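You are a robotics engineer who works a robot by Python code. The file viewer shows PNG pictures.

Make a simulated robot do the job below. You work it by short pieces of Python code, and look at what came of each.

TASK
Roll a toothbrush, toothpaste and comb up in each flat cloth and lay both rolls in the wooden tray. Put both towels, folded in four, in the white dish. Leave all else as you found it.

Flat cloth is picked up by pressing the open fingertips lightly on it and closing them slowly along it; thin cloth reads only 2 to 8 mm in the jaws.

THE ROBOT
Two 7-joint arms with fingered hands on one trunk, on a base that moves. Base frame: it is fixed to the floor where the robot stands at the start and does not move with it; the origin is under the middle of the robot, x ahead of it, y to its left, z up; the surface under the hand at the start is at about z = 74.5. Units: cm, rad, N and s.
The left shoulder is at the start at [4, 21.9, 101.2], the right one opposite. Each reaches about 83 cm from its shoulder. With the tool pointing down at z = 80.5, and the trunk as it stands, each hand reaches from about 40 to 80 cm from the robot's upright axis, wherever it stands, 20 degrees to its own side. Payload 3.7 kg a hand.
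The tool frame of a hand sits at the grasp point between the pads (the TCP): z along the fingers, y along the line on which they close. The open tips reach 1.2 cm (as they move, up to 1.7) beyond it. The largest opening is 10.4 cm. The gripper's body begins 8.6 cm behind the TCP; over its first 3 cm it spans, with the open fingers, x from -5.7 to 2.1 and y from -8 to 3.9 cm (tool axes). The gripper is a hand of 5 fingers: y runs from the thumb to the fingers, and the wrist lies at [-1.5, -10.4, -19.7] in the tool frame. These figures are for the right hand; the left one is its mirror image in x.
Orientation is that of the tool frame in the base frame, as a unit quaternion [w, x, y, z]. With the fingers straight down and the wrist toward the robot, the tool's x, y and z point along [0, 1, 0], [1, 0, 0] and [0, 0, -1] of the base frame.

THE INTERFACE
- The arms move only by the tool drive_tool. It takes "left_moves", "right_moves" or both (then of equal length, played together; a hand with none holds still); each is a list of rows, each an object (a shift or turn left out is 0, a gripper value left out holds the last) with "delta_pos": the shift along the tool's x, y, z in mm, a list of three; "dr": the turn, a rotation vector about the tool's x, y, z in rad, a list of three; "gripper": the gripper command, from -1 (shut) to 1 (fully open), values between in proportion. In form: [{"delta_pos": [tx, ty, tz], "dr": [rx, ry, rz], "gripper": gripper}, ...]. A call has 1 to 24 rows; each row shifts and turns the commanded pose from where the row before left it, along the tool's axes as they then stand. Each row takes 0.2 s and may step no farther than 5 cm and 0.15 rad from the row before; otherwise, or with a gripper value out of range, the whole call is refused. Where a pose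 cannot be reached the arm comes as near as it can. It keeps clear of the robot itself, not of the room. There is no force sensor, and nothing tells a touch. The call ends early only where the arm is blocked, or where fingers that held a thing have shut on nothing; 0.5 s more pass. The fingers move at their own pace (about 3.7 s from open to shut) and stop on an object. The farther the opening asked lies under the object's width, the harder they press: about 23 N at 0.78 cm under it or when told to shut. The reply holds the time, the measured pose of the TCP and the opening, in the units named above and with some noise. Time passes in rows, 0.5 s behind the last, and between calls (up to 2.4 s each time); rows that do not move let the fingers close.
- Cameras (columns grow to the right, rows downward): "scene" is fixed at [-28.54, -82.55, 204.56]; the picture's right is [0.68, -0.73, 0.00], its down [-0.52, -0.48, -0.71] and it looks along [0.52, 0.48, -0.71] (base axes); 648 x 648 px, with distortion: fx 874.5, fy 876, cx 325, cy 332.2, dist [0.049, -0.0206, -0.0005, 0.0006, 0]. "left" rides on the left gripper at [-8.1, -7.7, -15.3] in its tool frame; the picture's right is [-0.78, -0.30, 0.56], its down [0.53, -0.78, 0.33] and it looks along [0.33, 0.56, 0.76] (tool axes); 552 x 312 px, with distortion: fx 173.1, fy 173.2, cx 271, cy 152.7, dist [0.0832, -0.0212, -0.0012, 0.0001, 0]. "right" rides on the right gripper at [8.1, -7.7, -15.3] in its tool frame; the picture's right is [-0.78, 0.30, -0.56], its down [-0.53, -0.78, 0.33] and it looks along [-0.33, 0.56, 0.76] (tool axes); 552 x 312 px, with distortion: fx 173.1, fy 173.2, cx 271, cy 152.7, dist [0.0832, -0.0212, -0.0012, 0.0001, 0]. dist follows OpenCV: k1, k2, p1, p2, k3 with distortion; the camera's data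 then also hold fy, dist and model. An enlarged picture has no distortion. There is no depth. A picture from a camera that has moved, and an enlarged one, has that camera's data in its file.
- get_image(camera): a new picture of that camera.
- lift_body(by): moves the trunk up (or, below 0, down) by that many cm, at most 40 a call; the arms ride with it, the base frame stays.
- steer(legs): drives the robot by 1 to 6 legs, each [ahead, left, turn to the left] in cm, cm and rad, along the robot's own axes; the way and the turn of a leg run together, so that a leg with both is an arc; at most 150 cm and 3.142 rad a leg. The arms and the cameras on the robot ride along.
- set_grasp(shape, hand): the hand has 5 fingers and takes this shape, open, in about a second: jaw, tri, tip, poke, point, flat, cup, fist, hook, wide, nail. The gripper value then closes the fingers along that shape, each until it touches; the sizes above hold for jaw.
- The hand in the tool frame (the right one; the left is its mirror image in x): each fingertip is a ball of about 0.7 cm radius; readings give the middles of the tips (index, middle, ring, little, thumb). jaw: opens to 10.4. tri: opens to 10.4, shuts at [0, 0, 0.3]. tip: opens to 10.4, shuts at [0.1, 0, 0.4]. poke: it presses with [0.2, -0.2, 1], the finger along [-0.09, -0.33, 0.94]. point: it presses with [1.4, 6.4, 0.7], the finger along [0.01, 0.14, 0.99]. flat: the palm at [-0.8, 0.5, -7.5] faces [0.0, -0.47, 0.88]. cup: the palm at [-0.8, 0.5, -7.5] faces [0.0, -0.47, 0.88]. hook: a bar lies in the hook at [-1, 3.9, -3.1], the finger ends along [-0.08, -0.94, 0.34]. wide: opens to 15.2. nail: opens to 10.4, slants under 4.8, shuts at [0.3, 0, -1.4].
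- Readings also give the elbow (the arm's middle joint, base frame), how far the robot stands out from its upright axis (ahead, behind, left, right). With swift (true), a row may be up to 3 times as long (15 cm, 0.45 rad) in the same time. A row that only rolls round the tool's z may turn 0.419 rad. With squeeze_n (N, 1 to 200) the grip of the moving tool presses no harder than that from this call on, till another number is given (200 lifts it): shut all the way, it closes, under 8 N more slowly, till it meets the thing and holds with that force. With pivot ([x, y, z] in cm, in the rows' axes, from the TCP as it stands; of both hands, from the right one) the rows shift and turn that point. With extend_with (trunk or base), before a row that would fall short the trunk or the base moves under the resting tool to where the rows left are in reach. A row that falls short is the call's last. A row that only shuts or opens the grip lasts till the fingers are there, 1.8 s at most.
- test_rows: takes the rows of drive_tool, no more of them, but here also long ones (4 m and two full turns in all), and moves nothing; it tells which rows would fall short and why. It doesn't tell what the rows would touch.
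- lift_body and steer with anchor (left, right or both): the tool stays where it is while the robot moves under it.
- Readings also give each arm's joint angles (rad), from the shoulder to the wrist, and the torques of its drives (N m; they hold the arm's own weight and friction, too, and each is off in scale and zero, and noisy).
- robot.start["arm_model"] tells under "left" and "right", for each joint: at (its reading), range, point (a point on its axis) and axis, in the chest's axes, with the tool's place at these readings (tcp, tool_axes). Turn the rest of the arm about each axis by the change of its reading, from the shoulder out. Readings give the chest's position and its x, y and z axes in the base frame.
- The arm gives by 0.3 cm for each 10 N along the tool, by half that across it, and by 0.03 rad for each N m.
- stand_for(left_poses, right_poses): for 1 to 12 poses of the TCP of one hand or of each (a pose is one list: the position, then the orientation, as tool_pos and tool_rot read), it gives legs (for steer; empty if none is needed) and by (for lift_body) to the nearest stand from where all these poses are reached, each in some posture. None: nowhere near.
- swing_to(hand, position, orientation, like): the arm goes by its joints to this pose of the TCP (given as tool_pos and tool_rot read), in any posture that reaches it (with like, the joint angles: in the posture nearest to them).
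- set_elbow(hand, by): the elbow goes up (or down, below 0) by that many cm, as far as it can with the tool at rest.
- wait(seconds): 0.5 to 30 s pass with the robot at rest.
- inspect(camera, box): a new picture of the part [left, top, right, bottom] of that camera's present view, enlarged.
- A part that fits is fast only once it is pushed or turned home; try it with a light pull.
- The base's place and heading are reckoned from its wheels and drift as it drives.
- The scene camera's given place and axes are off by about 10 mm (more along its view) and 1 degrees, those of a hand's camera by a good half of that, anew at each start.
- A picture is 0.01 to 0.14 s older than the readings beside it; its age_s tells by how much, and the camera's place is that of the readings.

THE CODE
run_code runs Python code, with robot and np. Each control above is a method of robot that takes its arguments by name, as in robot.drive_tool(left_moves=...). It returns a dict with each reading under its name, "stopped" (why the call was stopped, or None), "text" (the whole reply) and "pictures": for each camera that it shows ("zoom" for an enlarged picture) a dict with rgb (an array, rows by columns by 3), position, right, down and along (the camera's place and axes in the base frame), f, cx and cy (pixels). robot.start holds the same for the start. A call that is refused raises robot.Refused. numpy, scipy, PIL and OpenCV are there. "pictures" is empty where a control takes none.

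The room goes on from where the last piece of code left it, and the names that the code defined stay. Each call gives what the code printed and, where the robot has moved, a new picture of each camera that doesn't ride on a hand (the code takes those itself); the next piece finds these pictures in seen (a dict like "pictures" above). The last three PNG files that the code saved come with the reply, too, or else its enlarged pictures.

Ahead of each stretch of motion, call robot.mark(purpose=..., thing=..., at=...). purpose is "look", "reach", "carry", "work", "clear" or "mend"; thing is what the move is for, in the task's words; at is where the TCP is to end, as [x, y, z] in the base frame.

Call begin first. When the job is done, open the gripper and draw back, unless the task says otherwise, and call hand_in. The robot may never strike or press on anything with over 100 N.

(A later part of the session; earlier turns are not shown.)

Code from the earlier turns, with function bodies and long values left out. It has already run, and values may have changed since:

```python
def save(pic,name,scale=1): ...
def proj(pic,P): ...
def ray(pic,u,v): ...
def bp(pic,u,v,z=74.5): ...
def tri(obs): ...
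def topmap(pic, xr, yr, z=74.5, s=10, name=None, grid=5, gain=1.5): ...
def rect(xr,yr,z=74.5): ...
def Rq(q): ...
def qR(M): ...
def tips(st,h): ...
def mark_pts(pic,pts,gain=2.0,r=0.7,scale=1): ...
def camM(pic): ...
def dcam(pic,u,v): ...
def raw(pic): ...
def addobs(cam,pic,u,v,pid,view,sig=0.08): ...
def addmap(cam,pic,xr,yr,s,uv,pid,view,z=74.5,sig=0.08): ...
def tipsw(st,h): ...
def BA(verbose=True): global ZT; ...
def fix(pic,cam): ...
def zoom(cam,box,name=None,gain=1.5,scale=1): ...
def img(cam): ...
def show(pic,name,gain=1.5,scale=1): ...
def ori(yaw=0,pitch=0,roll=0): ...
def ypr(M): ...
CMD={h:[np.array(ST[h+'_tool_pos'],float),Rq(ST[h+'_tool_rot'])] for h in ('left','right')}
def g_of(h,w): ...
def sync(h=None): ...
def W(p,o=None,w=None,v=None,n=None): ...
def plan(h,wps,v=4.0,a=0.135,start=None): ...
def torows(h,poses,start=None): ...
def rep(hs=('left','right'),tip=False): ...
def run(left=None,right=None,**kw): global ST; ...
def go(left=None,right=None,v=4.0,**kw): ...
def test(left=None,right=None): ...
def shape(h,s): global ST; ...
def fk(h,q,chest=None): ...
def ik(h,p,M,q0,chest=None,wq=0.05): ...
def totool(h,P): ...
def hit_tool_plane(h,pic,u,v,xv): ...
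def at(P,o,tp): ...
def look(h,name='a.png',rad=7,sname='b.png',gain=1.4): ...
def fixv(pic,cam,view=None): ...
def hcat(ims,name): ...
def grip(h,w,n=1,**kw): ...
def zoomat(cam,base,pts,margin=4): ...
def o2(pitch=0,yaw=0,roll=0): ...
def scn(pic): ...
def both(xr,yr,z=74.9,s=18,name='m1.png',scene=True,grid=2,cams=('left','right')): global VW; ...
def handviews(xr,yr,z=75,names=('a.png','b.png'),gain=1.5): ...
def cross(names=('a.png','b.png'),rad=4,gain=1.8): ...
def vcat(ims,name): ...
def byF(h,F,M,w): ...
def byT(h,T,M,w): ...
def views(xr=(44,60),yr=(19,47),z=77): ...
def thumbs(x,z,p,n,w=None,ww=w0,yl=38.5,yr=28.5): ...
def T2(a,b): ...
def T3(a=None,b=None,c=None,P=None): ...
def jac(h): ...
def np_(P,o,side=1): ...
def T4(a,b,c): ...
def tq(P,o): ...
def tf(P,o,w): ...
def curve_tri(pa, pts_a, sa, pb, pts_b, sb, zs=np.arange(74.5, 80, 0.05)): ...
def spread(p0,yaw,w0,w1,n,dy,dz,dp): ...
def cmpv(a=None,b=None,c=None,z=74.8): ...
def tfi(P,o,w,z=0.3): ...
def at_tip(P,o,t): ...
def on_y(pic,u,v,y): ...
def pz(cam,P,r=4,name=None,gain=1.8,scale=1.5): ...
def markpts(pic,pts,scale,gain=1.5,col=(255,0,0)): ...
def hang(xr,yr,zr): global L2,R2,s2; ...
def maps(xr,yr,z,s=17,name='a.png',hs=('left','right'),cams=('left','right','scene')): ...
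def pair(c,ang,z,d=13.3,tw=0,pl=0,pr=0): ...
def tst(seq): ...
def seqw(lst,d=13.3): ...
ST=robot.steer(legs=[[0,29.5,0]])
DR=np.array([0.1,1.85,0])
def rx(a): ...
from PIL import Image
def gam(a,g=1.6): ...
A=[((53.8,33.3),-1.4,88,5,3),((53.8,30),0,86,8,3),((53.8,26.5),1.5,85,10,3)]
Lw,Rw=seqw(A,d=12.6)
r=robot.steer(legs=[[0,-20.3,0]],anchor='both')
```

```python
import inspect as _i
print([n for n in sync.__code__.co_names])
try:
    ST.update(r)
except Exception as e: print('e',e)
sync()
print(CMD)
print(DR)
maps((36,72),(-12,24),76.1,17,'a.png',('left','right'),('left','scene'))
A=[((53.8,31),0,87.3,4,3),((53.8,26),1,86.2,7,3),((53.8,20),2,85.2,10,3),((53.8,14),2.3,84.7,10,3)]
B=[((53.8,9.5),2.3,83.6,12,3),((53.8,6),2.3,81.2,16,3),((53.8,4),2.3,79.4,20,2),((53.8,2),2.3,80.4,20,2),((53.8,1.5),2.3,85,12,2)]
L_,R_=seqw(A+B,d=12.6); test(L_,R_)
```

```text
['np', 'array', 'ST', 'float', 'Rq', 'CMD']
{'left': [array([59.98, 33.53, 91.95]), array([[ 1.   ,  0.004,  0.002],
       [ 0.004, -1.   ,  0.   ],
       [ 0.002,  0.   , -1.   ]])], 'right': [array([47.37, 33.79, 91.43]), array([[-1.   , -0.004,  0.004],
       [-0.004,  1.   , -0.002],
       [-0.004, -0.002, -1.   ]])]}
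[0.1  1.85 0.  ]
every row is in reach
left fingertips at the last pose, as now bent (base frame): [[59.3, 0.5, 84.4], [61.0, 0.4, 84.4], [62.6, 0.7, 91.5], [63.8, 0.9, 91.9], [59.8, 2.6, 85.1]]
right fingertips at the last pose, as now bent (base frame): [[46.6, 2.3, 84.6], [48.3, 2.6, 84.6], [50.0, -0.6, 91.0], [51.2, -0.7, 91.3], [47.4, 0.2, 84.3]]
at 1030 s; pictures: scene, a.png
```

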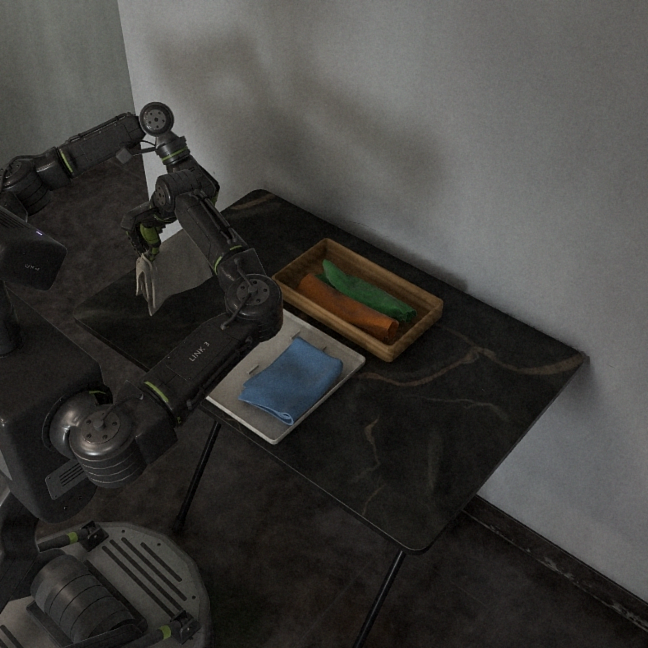

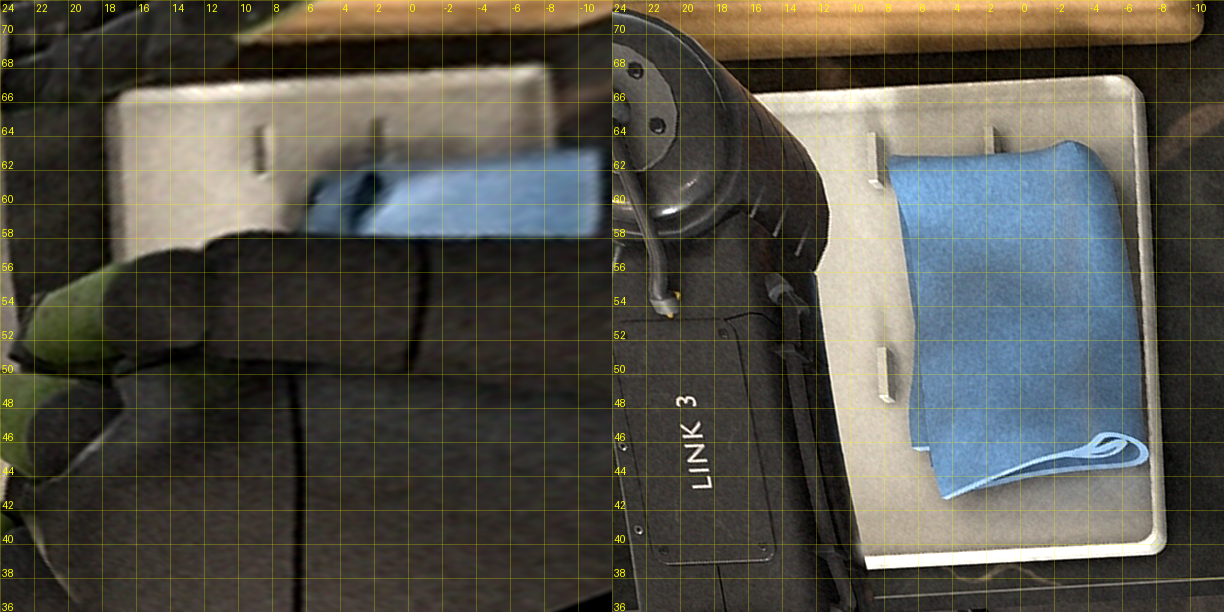

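```python
robot.mark(purpose='carry',thing='grey towel into the white dish',at=[53.8,12,84.3])
A=[((53.8,31),0,87.3,4,3),((53.8,26),1,86.2,7,3),((53.8,20),2,85.2,10,3),((53.8,15),2.3,84.8,10,3),((53.8,12),2.3,84.5,11,2)]
L_,R_=seqw(A,d=12.6)
r=go(left=L_,right=R_)
rep()
hang((38,68),(0,28),(74,92))
```

```text
left pos [60.07 11.98 84.57] ypr [-87.7  11.4  -0. ] w 1.48 err [-0.02 -0.27  0.07] elb [41.09, 39.59, 102.0]
   q [1.581, 0.157, -1.408, 1.045, 1.768, -1.358, -0.661] tq [19.82, 1.16, 5.97, -0.92, -0.34, 0.82, -0.08]
right pos [47.5  11.43 84.12] ypr [ 92.4 -11.3   0.1] w 1.58 err [-0.01 -0.32  0.02] elb [34.19, -27.19, 97.69]
   q [1.407, 0.74, -1.351, 1.845, 1.944, -0.991, -0.634] tq [18.87, -1.59, 6.35, 1.7, 1.08, 0.34, 0.25]
t 1033.4 stopped None
at 1034 s; pictures: scene, a.png, b.png, c.png
```

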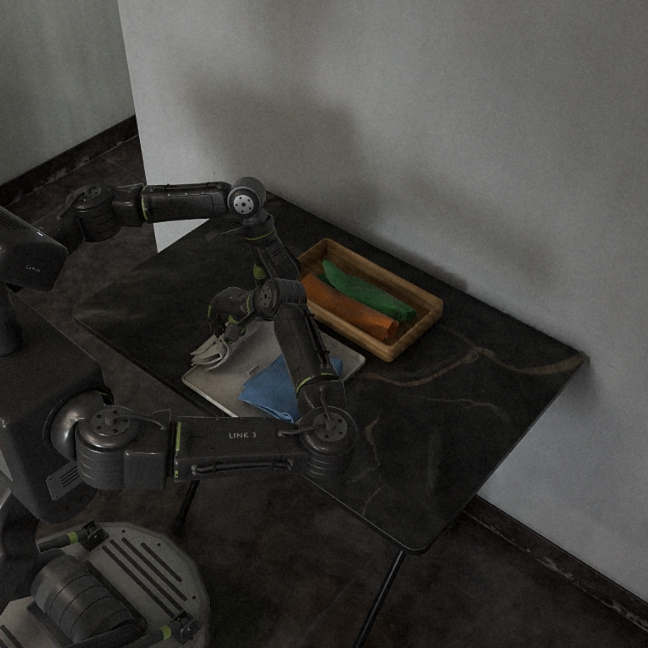

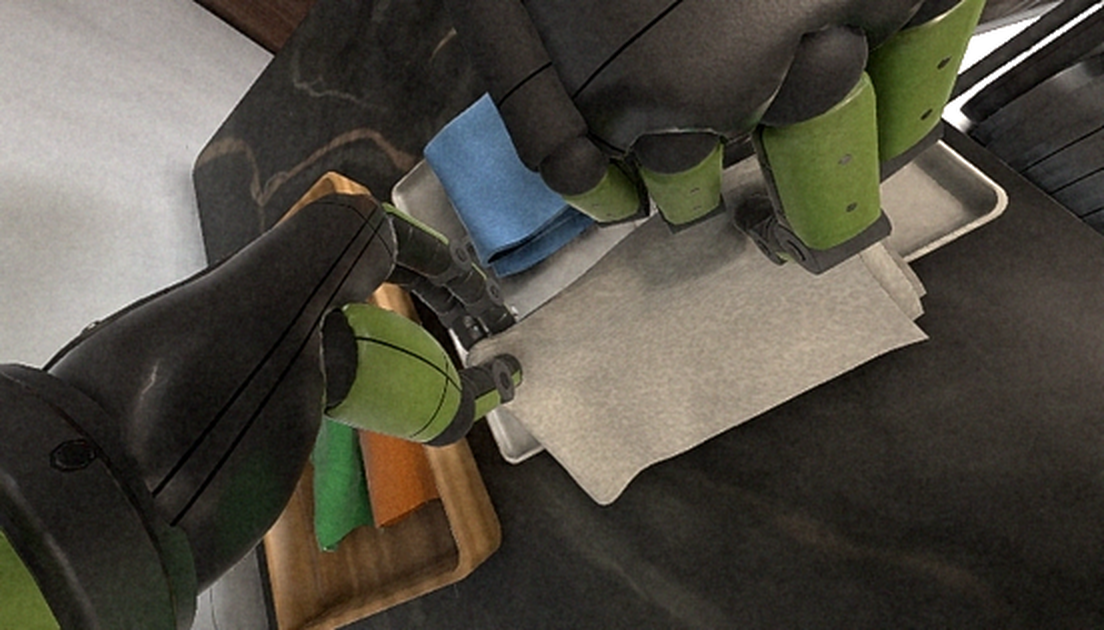

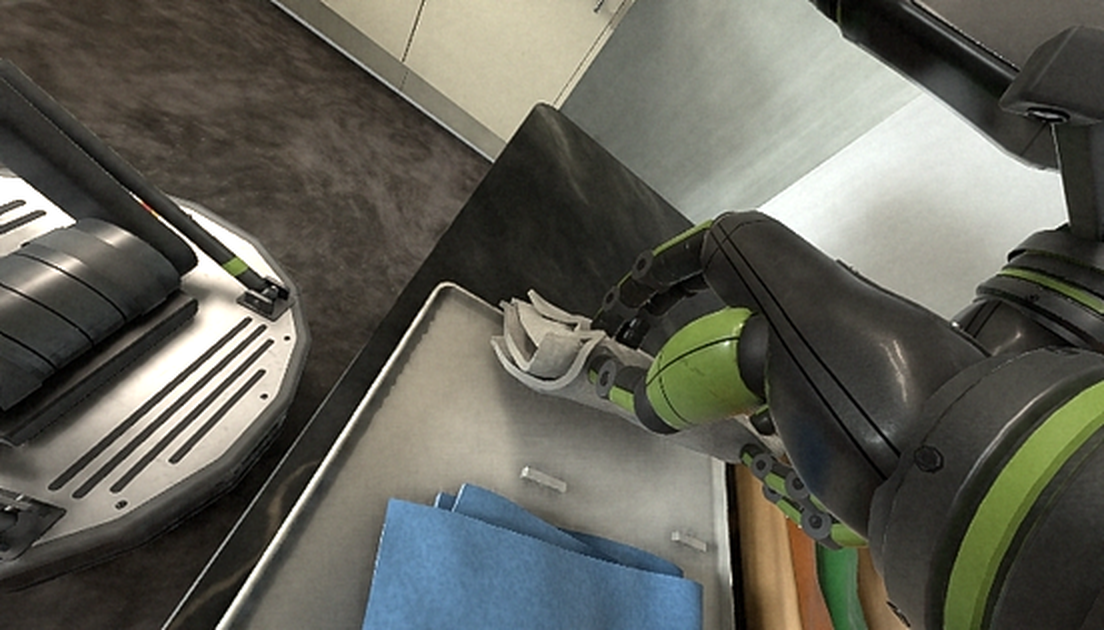

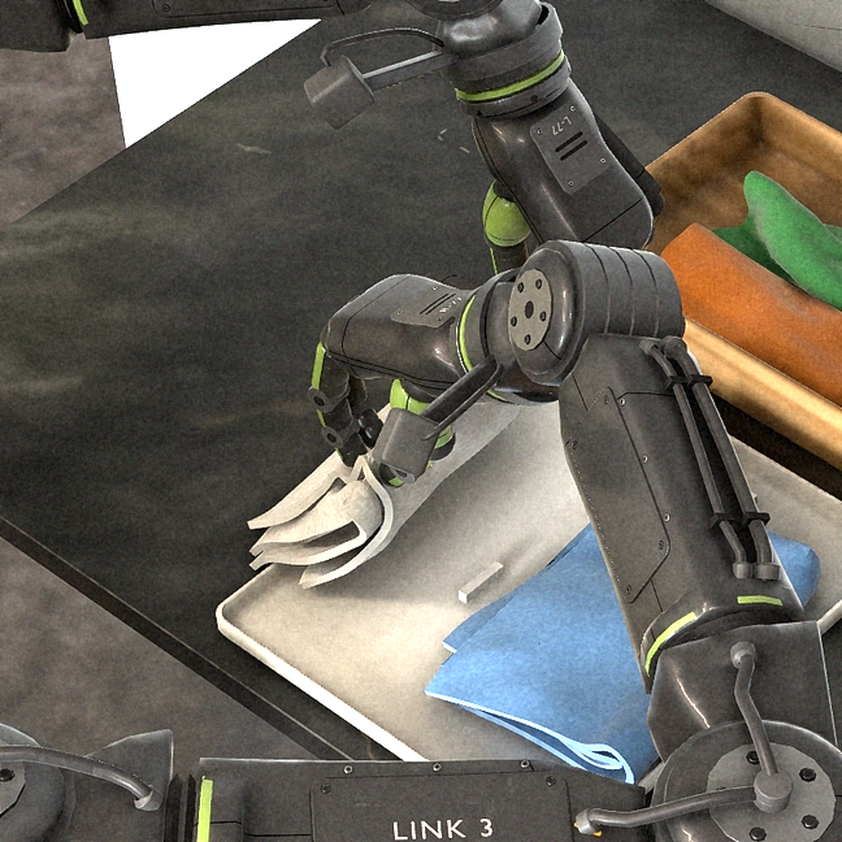

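```python
robot.mark(purpose='carry',thing='grey towel into the white dish',at=[53.8,5.5,80.3])
B=[((53.8,9.5),2.3,83.7,13,2),((53.8,7),2.3,82,17,2),((53.8,5.5),2.3,80.4,20,2)]
L_,R_=seqw(B,d=12.6)
r=go(left=L_,right=R_)
rep()
hang((38,68),(-4,24),(74,88))
```

```text
left pos [60.08  5.52 80.37] ypr [-87.7  19.9   0.1] w 1.03 err [-0.01 -0.23 -0.03] elb [40.49, 29.6, 101.3]
   q [1.562, -0.159, -1.48, 0.702, 1.682, -1.389, -0.691] tq [19.96, 1.26, 4.25, -0.85, -0.25, 0.65, -0.08]
right pos [47.57  5.04 80.04] ypr [ 92.2 -19.9   0.1] w 1.58 err [ 0.06 -0.21  0.04] elb [28.6, -31.8, 94.0]
   q [1.166, 0.939, -1.237, 1.824, 2.128, -0.965, -1.002] tq [17.03, 1.71, 5.66, 2.31, 0.96, -0.02, 0.29]
t 1035.3 stopped None
at 1035 s; pictures: scene, a.png, b.png, c.png
```

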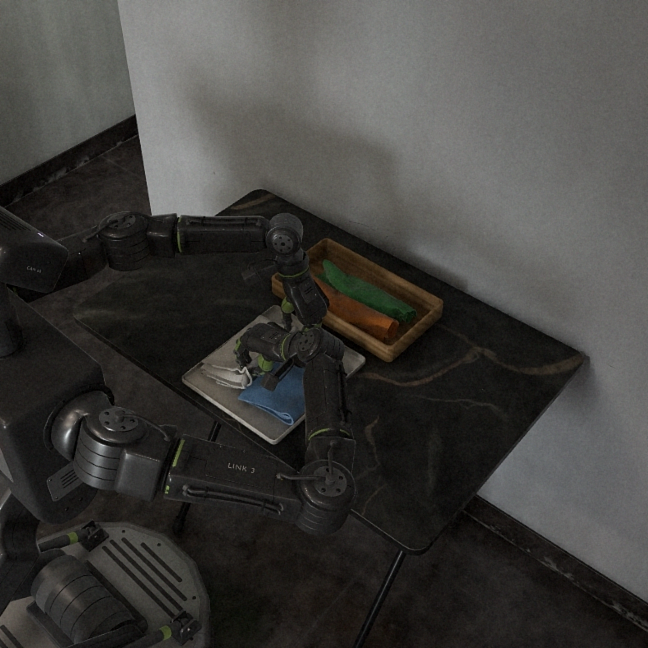

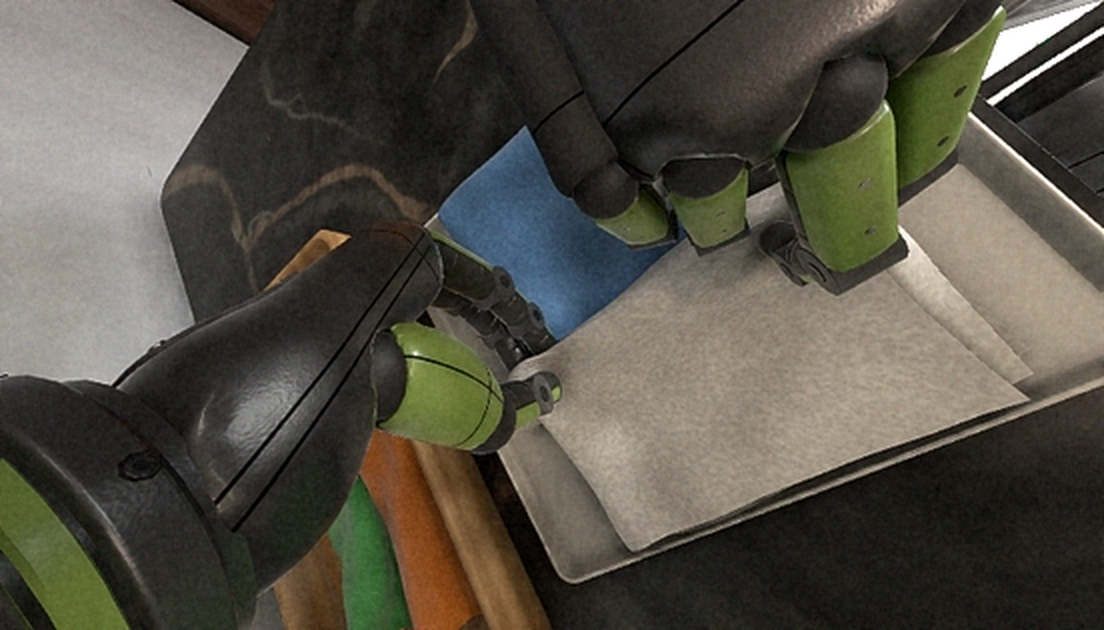

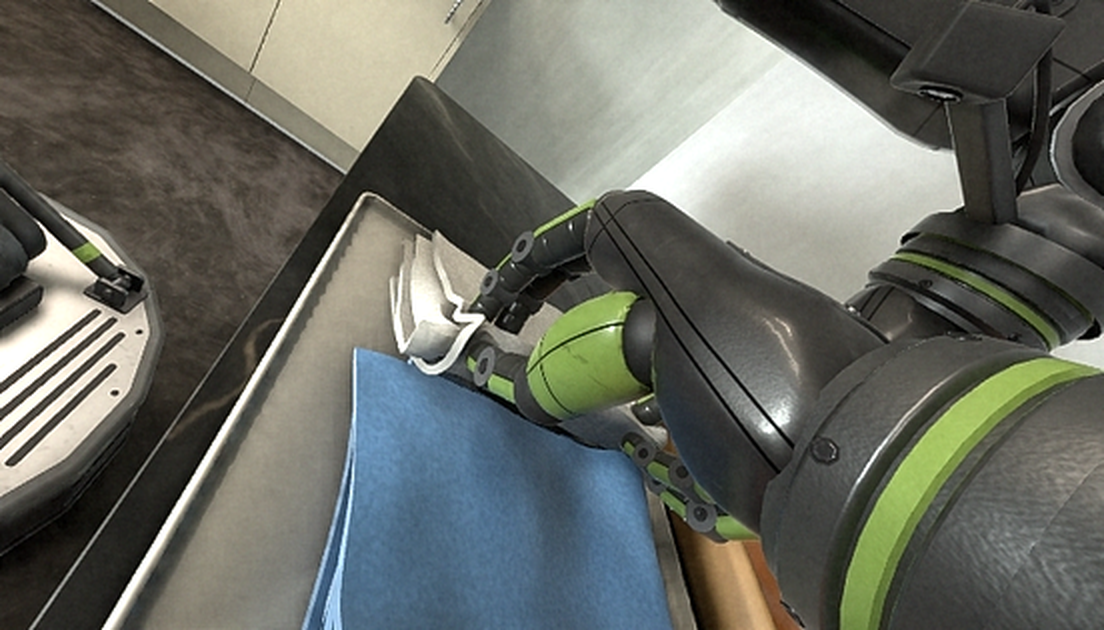

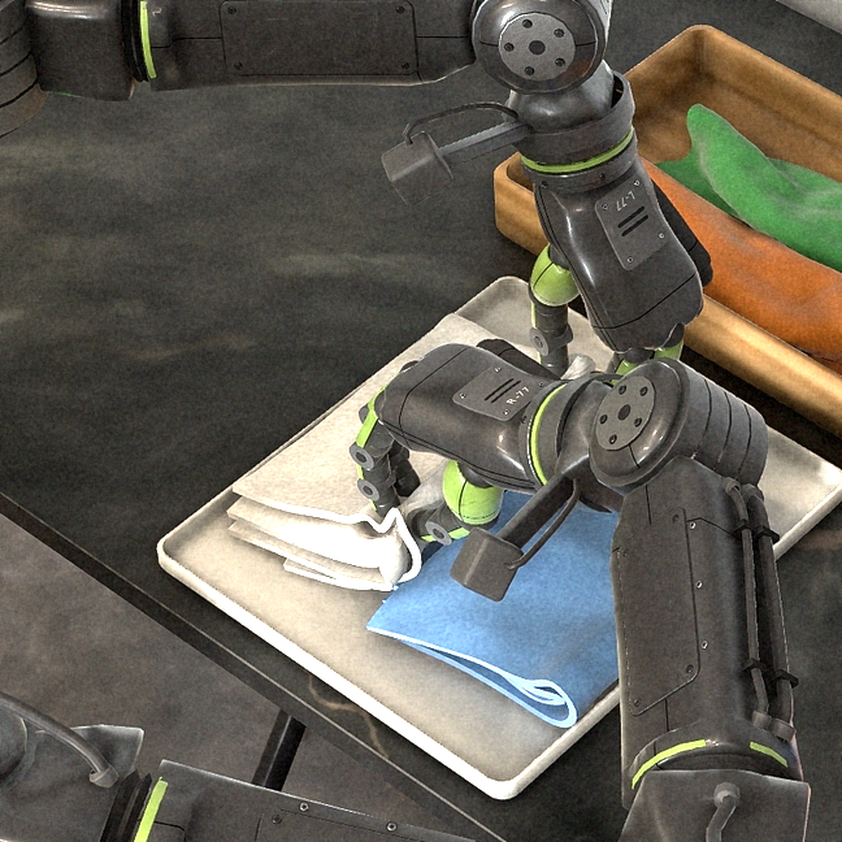

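```python
for nm,b,c in (('top',(436,231),(233,490)),('2',(417,235),(228,512)),('3',(405,244),(228,530)),('bottom',(390,279),(285,568)),('blue near',(354,349),(367,628))):
    print(nm,T3(None,b,c))
print('top a/c',T3((1030,399),None,(233,488)),'far',T3((638,551),None,(450,314)))
print('dish corner',T3(None,(368,193),(158,545)), T3((572,583),None,(508,277)))
maps((38,68),(-4,22),76.2,22,'a.png')
```

```text
top (array([44.32, 16.35, 76.41]), array([0.05, 0.05]))
2 (array([43.48, 15.98, 75.5 ]), array([0.05, 0.05]))
3 (array([43.25, 15.86, 74.33]), array([0.07, 0.07]))
bottom (array([43.28, 11.4 , 74.66]), array([0.11, 0.11]))
blue near (array([42.91,  4.64, 75.54]), array([0.13, 0.13]))
top a/c (array([44.01, 15.42, 77.07]), array([0.42, 0.42])) far (array([59.59, 15.12, 79.42]), array([0.28, 0.28]))
dish corner (array([39.17, 16.56, 75.72]), array([0.2, 0.2])) (array([64.55, 16.03, 78.16]), array([0.03, 0.03]))
at 1035 s; pictures: a.png
```

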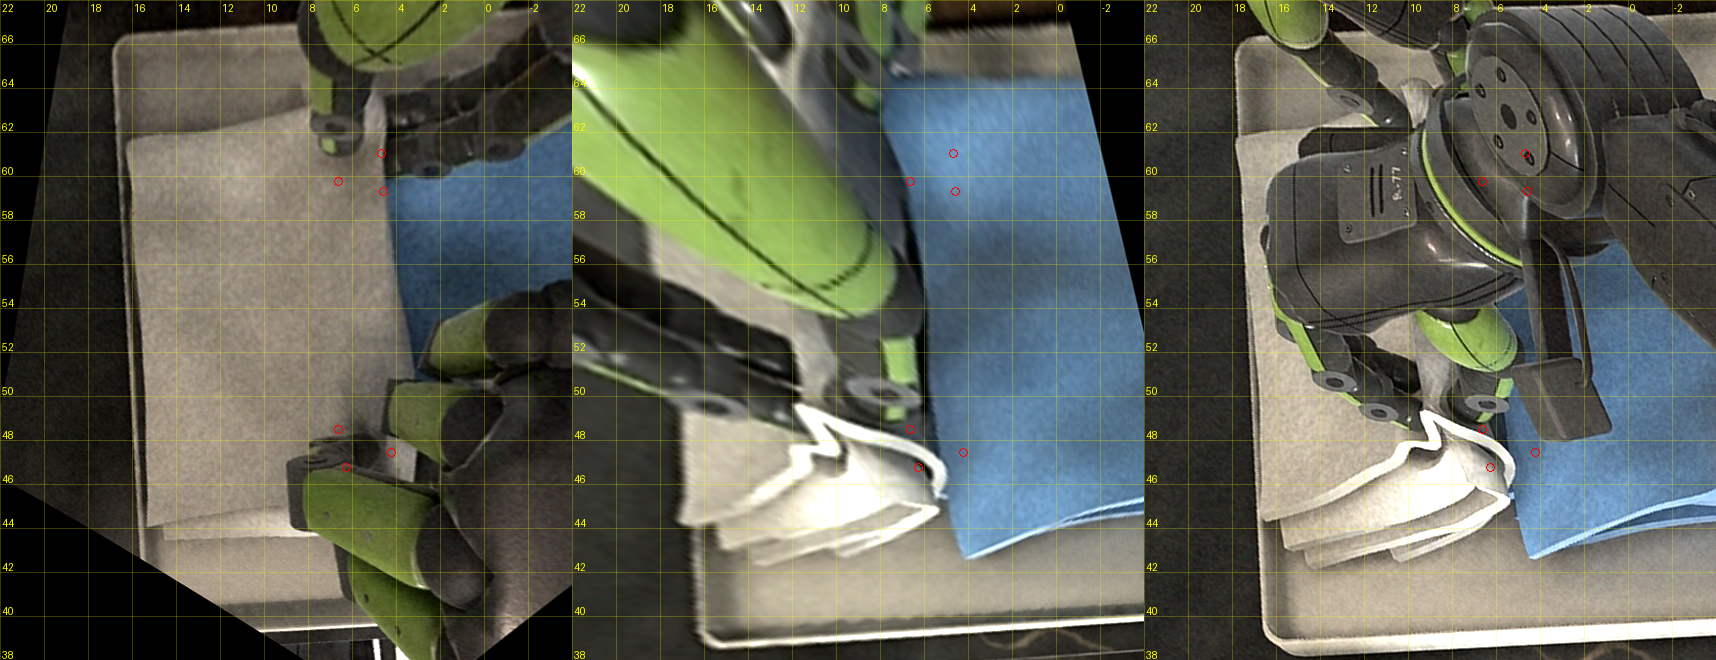

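```python
def mix(lst):
    L_=seqw([((53.8,yl),2.3,zl,tl,n) for yl,zl,tl,yr,zr,tr,n in lst],d=12.6)[0]
    R_=seqw([((53.8,yr),2.3,zr,tr,n) for yl,zl,tl,yr,zr,tr,n in lst],d=12.6)[1]
    return L_,R_
for tl,tr in ((25,35),(25,45),(32,55),(40,45)):
    print('==',tl,tr)
    L_,R_=mix([(5.5,82.5,tl,5.5,83,tr,4),(3.8,80.4,tl,3.8,80.6,tr,3)]); test(L_,R_)
```

```text
== 25 35
every row is in reach
left fingertips at the last pose, as now bent (base frame): [[59.3, 3.1, 79.7], [61.0, 3.1, 79.6], [62.7, 1.6, 86.5], [63.9, 1.6, 87.0], [59.8, 5.0, 80.7]]
right fingertips at the last pose, as now bent (base frame): [[46.6, 4.5, 80.7], [48.3, 4.8, 80.8], [50.1, -0.6, 85.4], [51.3, -0.9, 85.7], [47.4, 2.7, 79.6]]
== 25 45
every row is in reach
left fingertips at the last pose, as now bent (base frame): [[59.3, 3.1, 79.7], [61.0, 3.1, 79.6], [62.7, 1.6, 86.5], [63.9, 1.6, 87.0], [59.8, 5.0, 80.7]]
right fingertips at the last pose, as now bent (base frame): [[46.6, 4.4, 80.8], [48.3, 4.7, 81.1], [50.2, -1.4, 84.6], [51.4, -1.7, 84.8], [47.4, 2.8, 79.5]]
== 32 55
left hand would fall short: row 2 (row 2: joint 2 at its end (1 is at the shoulder); short by 2.3 cm and 0.035 rad; no clear posture reaches the last pose from here; it does with the base 10.0 cm ahead and 0.0 to the left; it does with the tool turned by [0.017, -0.436, -0.279] rad about the base axes; with extend_with the robot looks for a place from which the rows are in reach)
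left fingertips at the last pose, as now bent (base frame): [[59.3, 3.2, 79.6], [61.0, 3.2, 79.5], [62.7, 0.8, 86.2], [63.9, 0.8, 86.6], [59.8, 4.9, 80.8]]
right fingertips at the last pose, as now bent (base frame): [[46.6, 4.3, 81.0], [48.3, 4.6, 81.3], [50.2, -2.1, 83.7], [51.4, -2.5, 83.8], [47.4, 3.0, 79.4]]
== 40 45
left hand would fall short: row 1, 2 (row 1: joint 2 at its end (1 is at the shoulder); short by 1.0 cm and 0.175 rad; no clear posture reaches the last pose from here; it does with the base 10.0 cm ahead and 0.0 to the left; it does with the tool turned by [0.017, -0.401, -0.332] rad about the base axes; with extend_with the robot looks for a place from which the rows are in reach)
left fingertips at the last pose, as now bent (base frame): [[59.3, 3.3, 79.5], [61.0, 3.3, 79.4], [62.7, 0.1, 85.7], [63.9, 0.0, 86.1], [59.8, 4.9, 80.9]]
right fingertips at the last pose, as now bent (base frame): [[46.6, 4.4, 80.8], [48.3, 4.7, 81.1], [50.2, -1.4, 84.6], [51.4, -1.7, 84.8], [47.4, 2.8, 79.5]]
at 1035 s; pictures: scene
```

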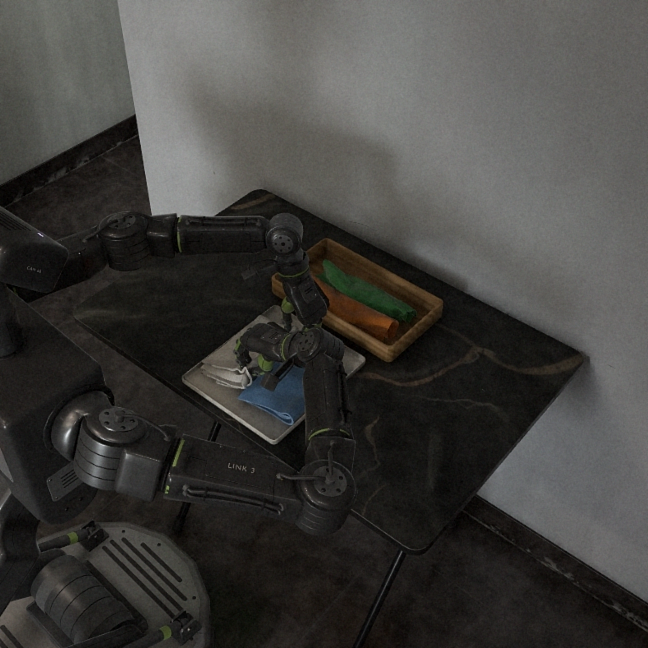

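```python
robot.mark(purpose='work',thing='grey towel, evening out the bottom layer',at=[53.8,6.5,82.5])
L_,R_=mix([(6.8,82.2,25,7.0,83.0,45,5)])
r=go(left=L_,right=R_)
rep()
hang((38,68),(-4,24),(74,88))
```

```text
left pos [60.13  6.86 82.25] ypr [-87.3  25.    0.4] w 1.04 err [ 0.04 -0.19  0.05] elb [40.2, 28.61, 102.7]
   q [1.611, -0.192, -1.494, 0.649, 1.669, -1.477, -0.693] tq [20.27, 1.03, 3.85, -1.43, -0.47, 0.55, -0.15]
right pos [47.59  6.52 82.61] ypr [ 92.3 -45.   -0.2] w 1.22 err [ 0.08 -0.23  0.01] elb [25.99, -31.81, 89.2]
   q [0.878, 0.935, -1.018, 1.74, 2.552, -0.932, -1.428] tq [14.94, 4.09, 5.87, 3.71, 1.29, -0.74, 0.23]
t 1036.8 stopped None
at 1037 s; pictures: scene, a.png, b.png, c.png
```

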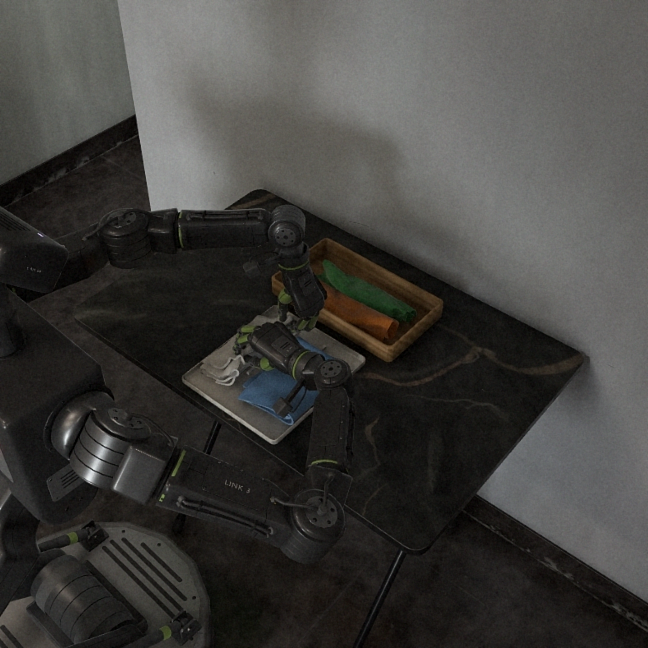

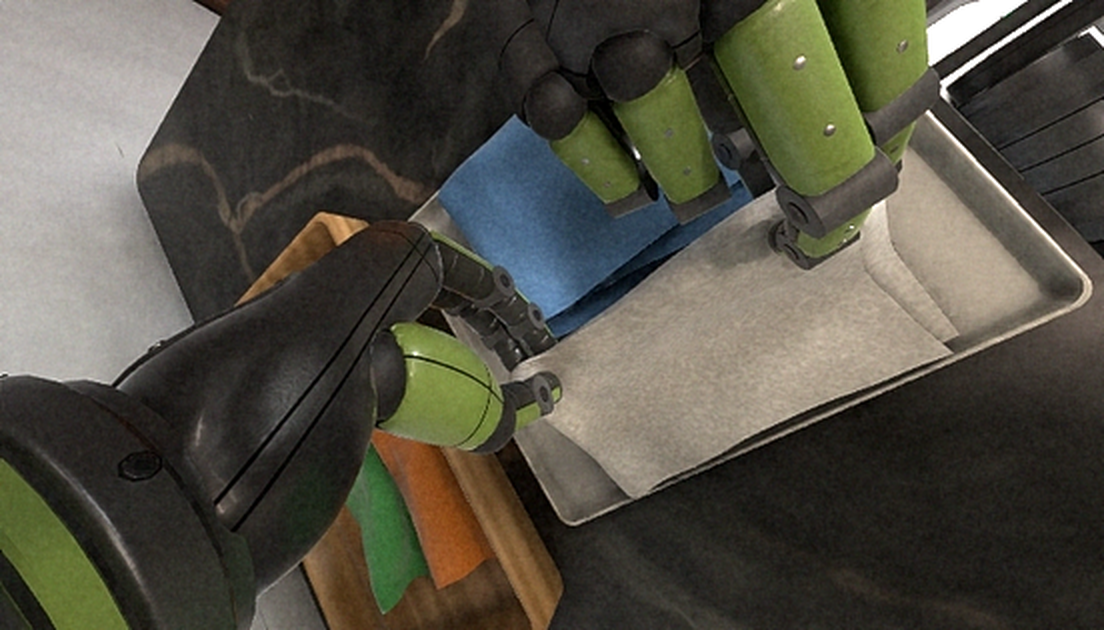

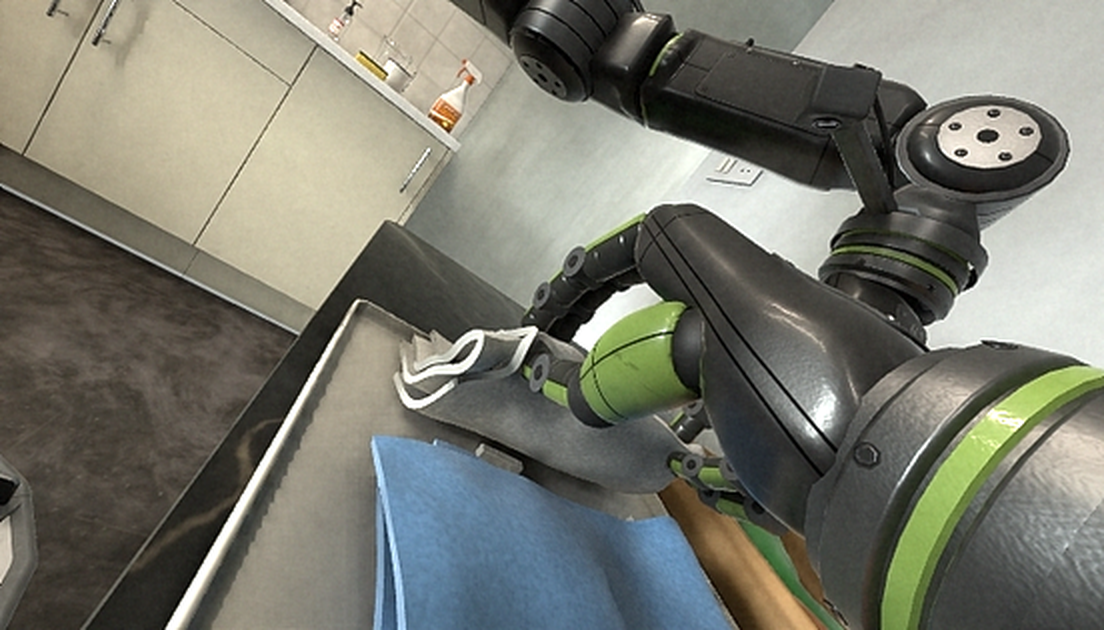

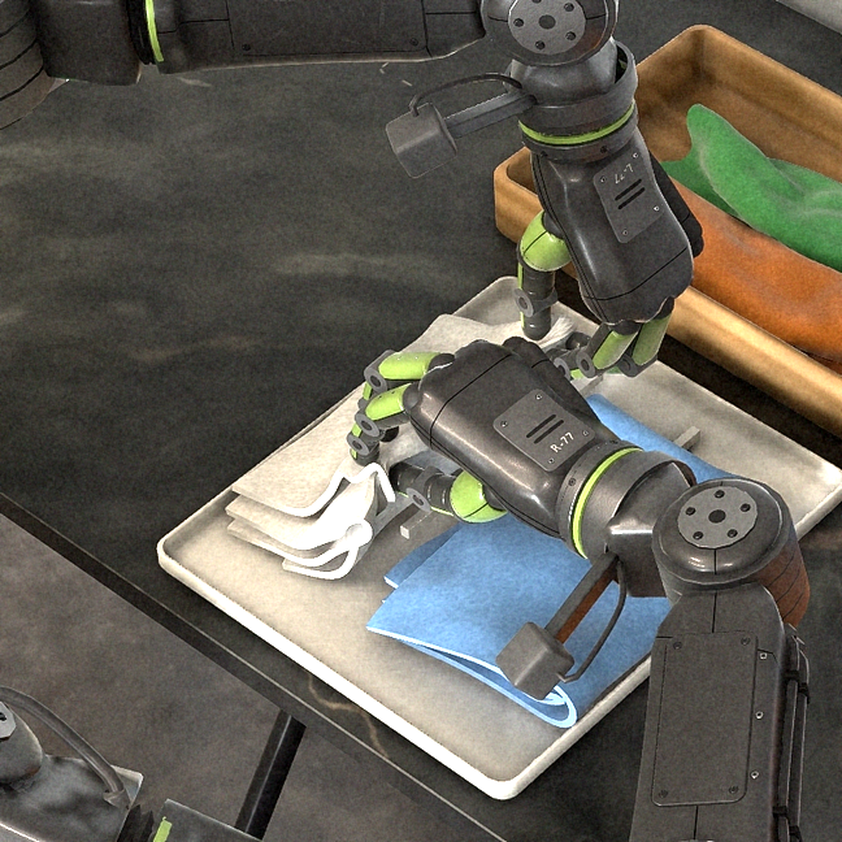

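```python
robot.mark(purpose='carry',thing='grey towel into the white dish',at=[53.8,4.6,79.9])
L_,R_=mix([(5.6,81.4,24,5.6,81.8,42,2),(4.8,80.3,22,4.7,80.0,38,3)])
r=go(left=L_,right=R_)
rep()
robot.mark(purpose='clear',thing='grey towel',at=[53.8,3,88])
L_,R_=mix([(4.5,80.4,22,4.4,80.1,36,3),(3.3,81.2,22,3.0,81.2,34,2),(2.6,84.5,16,2.2,84.8,24,2),(4,90,5,3.6,90,8,3)])
for w in L_+R_: w['w']=3.4
r=go(left=L_,right=R_)
rep()
hang((38,68),(-8,20),(74,84))
```

```text
left pos [60.11  4.78 80.27] ypr [-87.7  22.3  -0. ] w 1.04 err [ 0.02 -0.27 -0.03] elb [39.81, 27.2, 101.41]
   q [1.567, -0.236, -1.48, 0.59, 1.66, -1.422, -0.719] tq [19.99, 1.4, 3.78, -0.87, -0.34, 0.69, -0.08]
right pos [47.51  4.24 79.6 ] ypr [ 92.1 -38.3   0.5] w 0.98 err [ 0.   -0.21  0.  ] elb [25.48, -32.4, 89.81]
   q [0.89, 0.967, -1.052, 1.721, 2.464, -0.972, -1.4] tq [15.72, 4.71, 5.34, 3.75, 1.04, -0.56, 0.32]
t 1038.2 stopped None
left pos [60.12  4.18 89.97] ypr [-87.7   5.   -0.1] w 3.33 err [ 0.03 -0.07 -0.03] elb [40.79, 33.7, 105.6]
   q [1.698, -0.026, -1.449, 0.834, 1.932, -1.3, -0.682] tq [19.28, 0.27, 5.44, -1.31, 0.38, 0.45, -0.04]
right pos [47.43  3.32 89.59] ypr [92.2 -7.9 -0. ] w 3.5 err [-0.08 -0.03 -0.01] elb [30.98, -30.82, 99.2]
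   q [1.436, 0.892, -1.178, 1.841, 2.046, -1.248, -0.681] tq [17.66, 0.28, 6.12, 0.67, 0.5, 0.97, 0.2]
t 1041.3 stopped None
at 1041 s; pictures: scene, a.png, b.png, c.png
```

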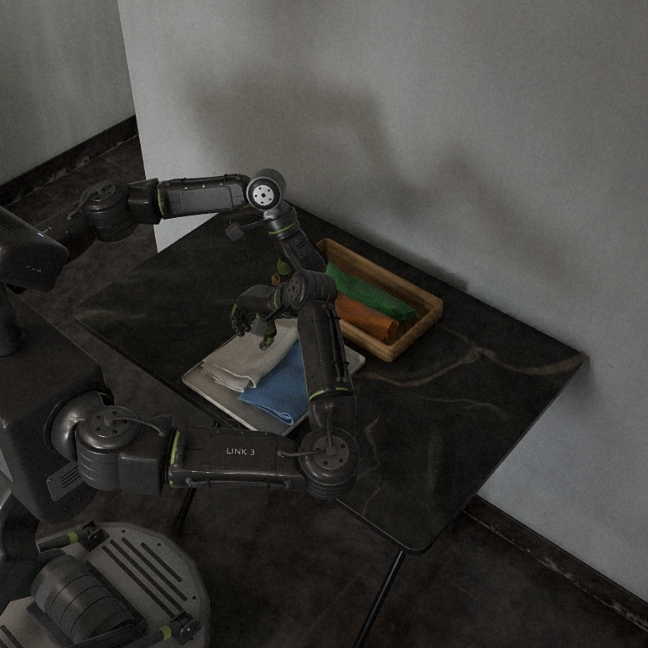

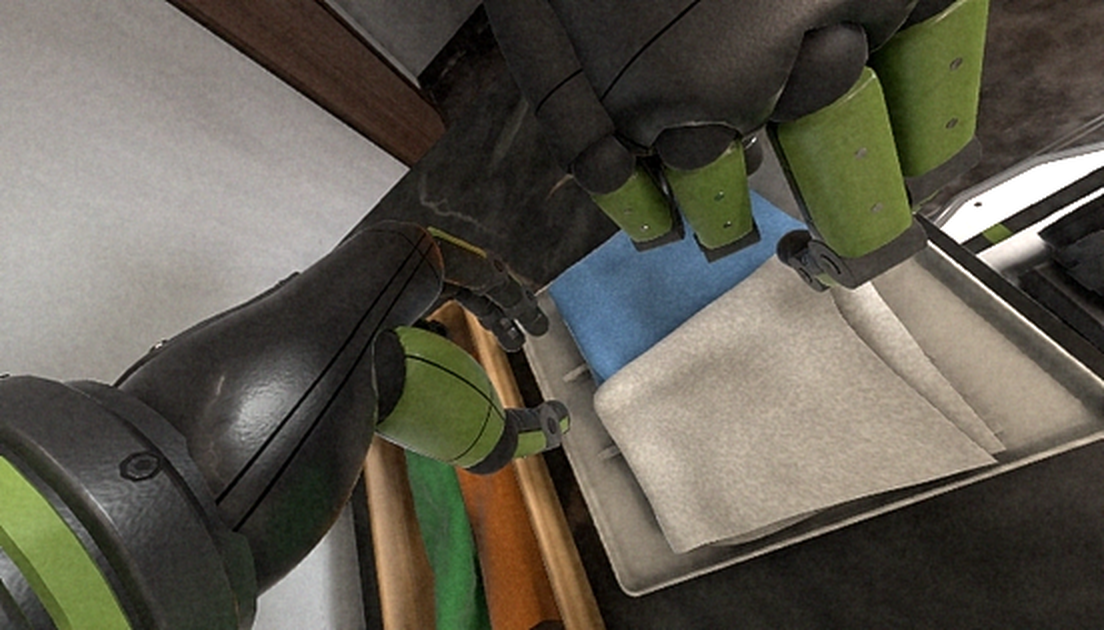

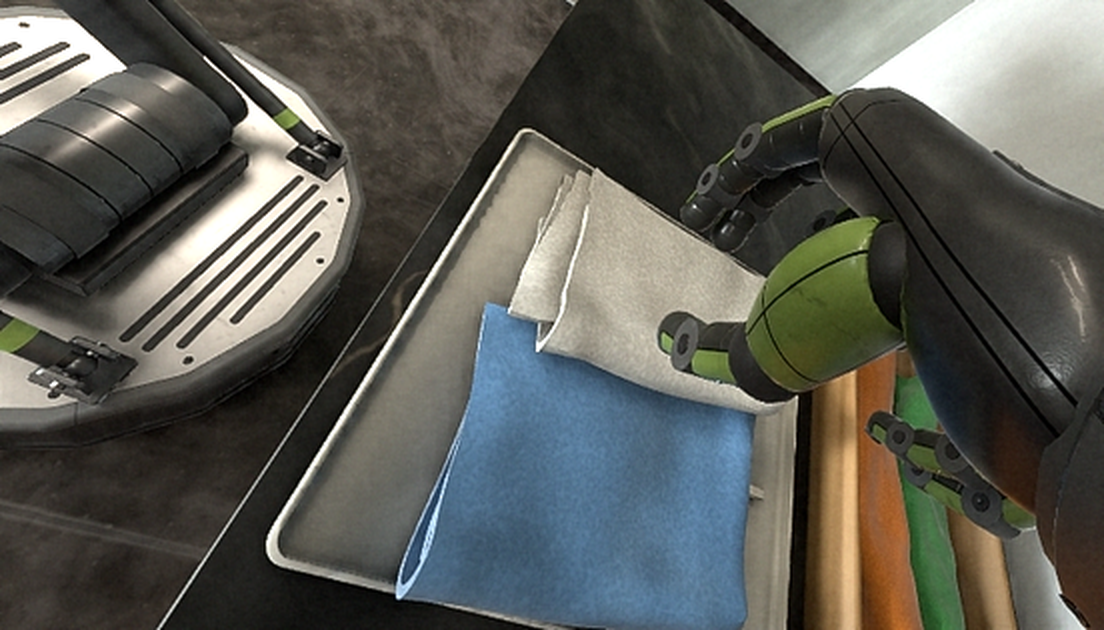

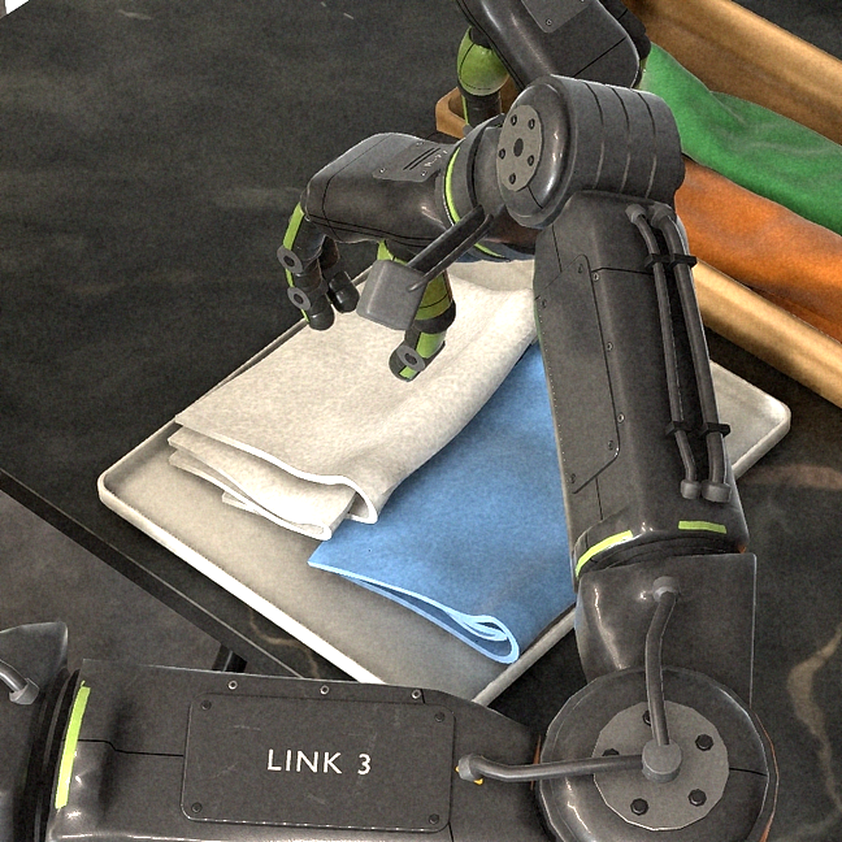

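```python
for nm,b,c in (('top',(594,170),(176,418)),('2',(580,172),(168,440)),('3',(564,178),(169,460)),('bottom',(540,220),(222,497)),('inner fold',(511,314),(327,538)),('outer fold',(539,350),(372,519))):
    print(nm,T3(None,b,c))
print('far top',T3((679,552),(None) ,None) if False else '')
maps((38,68),(-10,20),76.6,21,'a.png')
P=scn(robot.get_image(camera='scene')['pictures']['scene'])
p=proj(P,np.array([44,9,76.]))[0]
a=robot.inspect(camera='scene',box=[int(p[0]-40),int(p[1]-40),int(p[0]+40),int(p[1]+40)])['pictures']['zoom']['rgb']
Image.fromarray(a).resize((1000,1000),Image.LANCZOS).save('b.png')
```

```text
top (array([44.44, 16.21, 76.59]), array([0.19, 0.19]))
2 (array([43.83, 16.33, 75.33]), array([0.16, 0.16]))
3 (array([43.11, 15.42, 74.96]), array([0.22, 0.22]))
bottom (array([43.03, 11.07, 75.47]), array([0.25, 0.25]))
inner fold (array([43.87,  3.87, 77.36]), array([0.24, 0.24]))
outer fold (array([45.81,  2.52, 78.33]), array([0.26, 0.26]))
far top
at 1041 s; pictures: a.png, b.png
```

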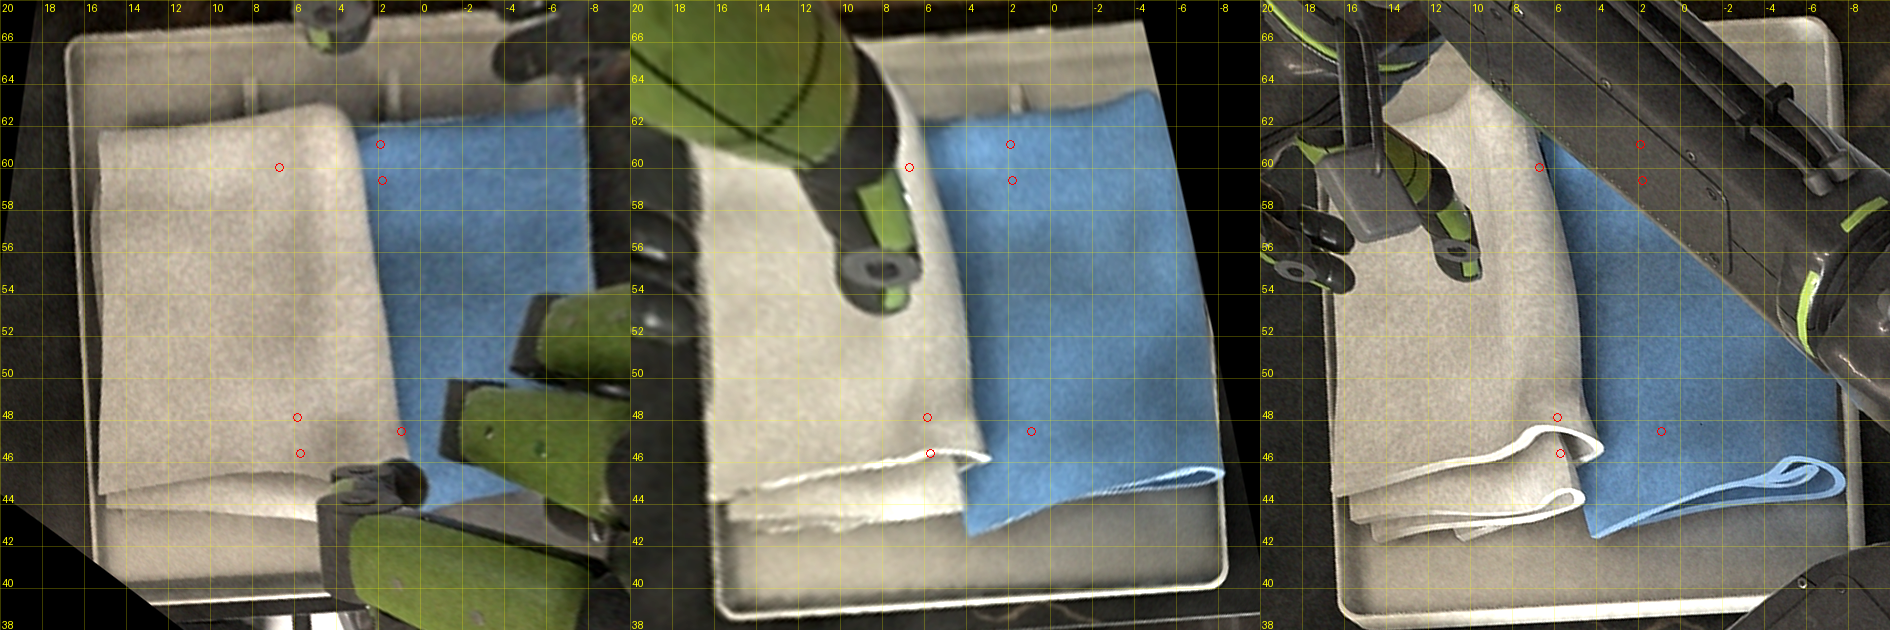

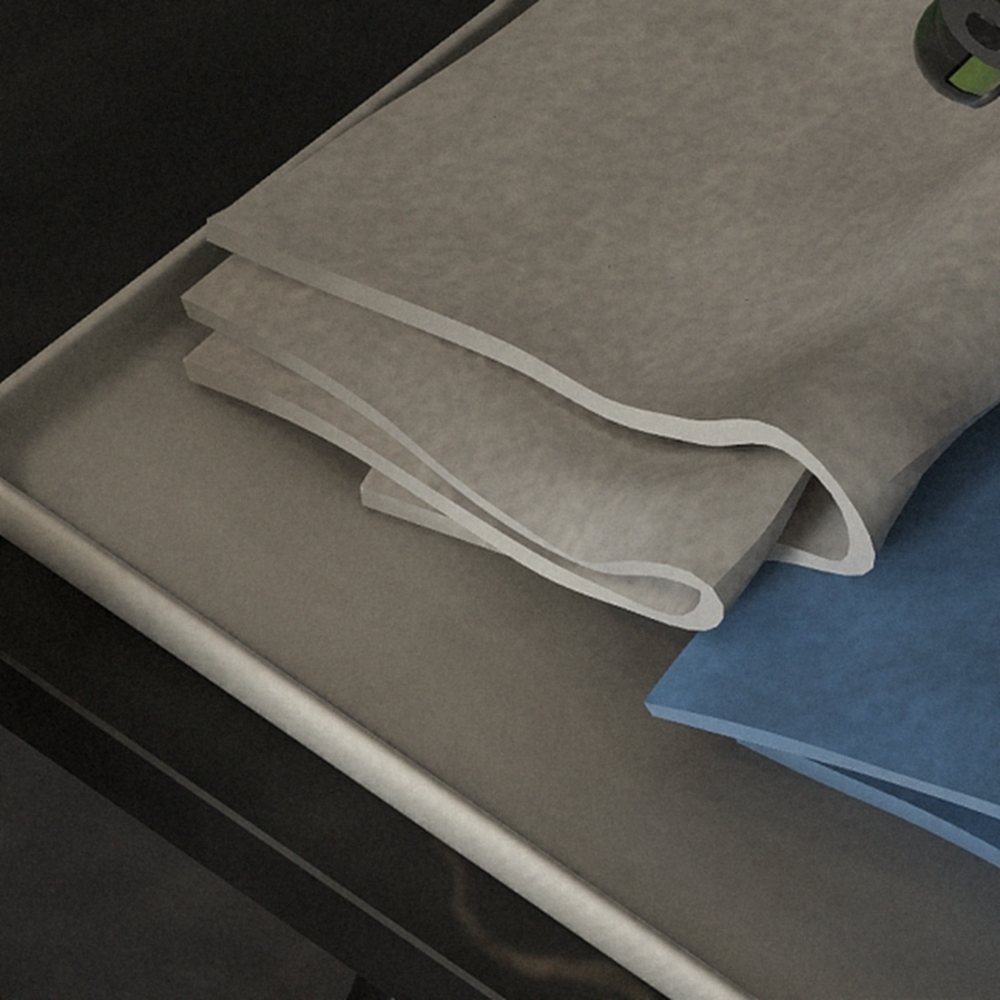

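```python
robot.mark(purpose='clear',thing='grey towel',at=[42,-36,92])
Rw=[W((46,-8,93),o2(0,70),6,None,4),W((42,-36,92),o2(0,10),8,None,8)]
test(None,Rw)
r=go(right=Rw)
rep()
hang((38,68),(-8,20),(74,82))
```

```text
every row is in reach
right fingertips at the last pose, as now bent (base frame): [[44.2, -34.8, 91.6], [44.5, -36.5, 91.6], [41.7, -38.7, 97.6], [41.8, -39.8, 98.2], [39.5, -36.6, 91.7]]
left pos [60.05  4.18 89.92] ypr [-87.7   5.   -0.1] w 3.33 err [-0.04 -0.07 -0.08] elb [40.81, 33.81, 105.5]
   q [1.696, -0.024, -1.449, 0.834, 1.932, -1.3, -0.684] tq [19.63, 0.42, 5.37, -1.0, 0.47, 0.46, -0.05]
right pos [ 41.98 -36.11  91.98] ypr [9.8 0.1 0.3] w 7.92 err [-0.02 -0.11 -0.02] elb [4.08, -38.7, 102.51]
   q [1.499, 1.81, -1.164, 1.836, 1.758, -1.251, -0.119] tq [4.18, 1.21, 6.68, 0.09, 0.02, 1.03, 0.19]
t 1044.9 stopped None
at 1045 s; pictures: scene, a.png, b.png, c.png
```

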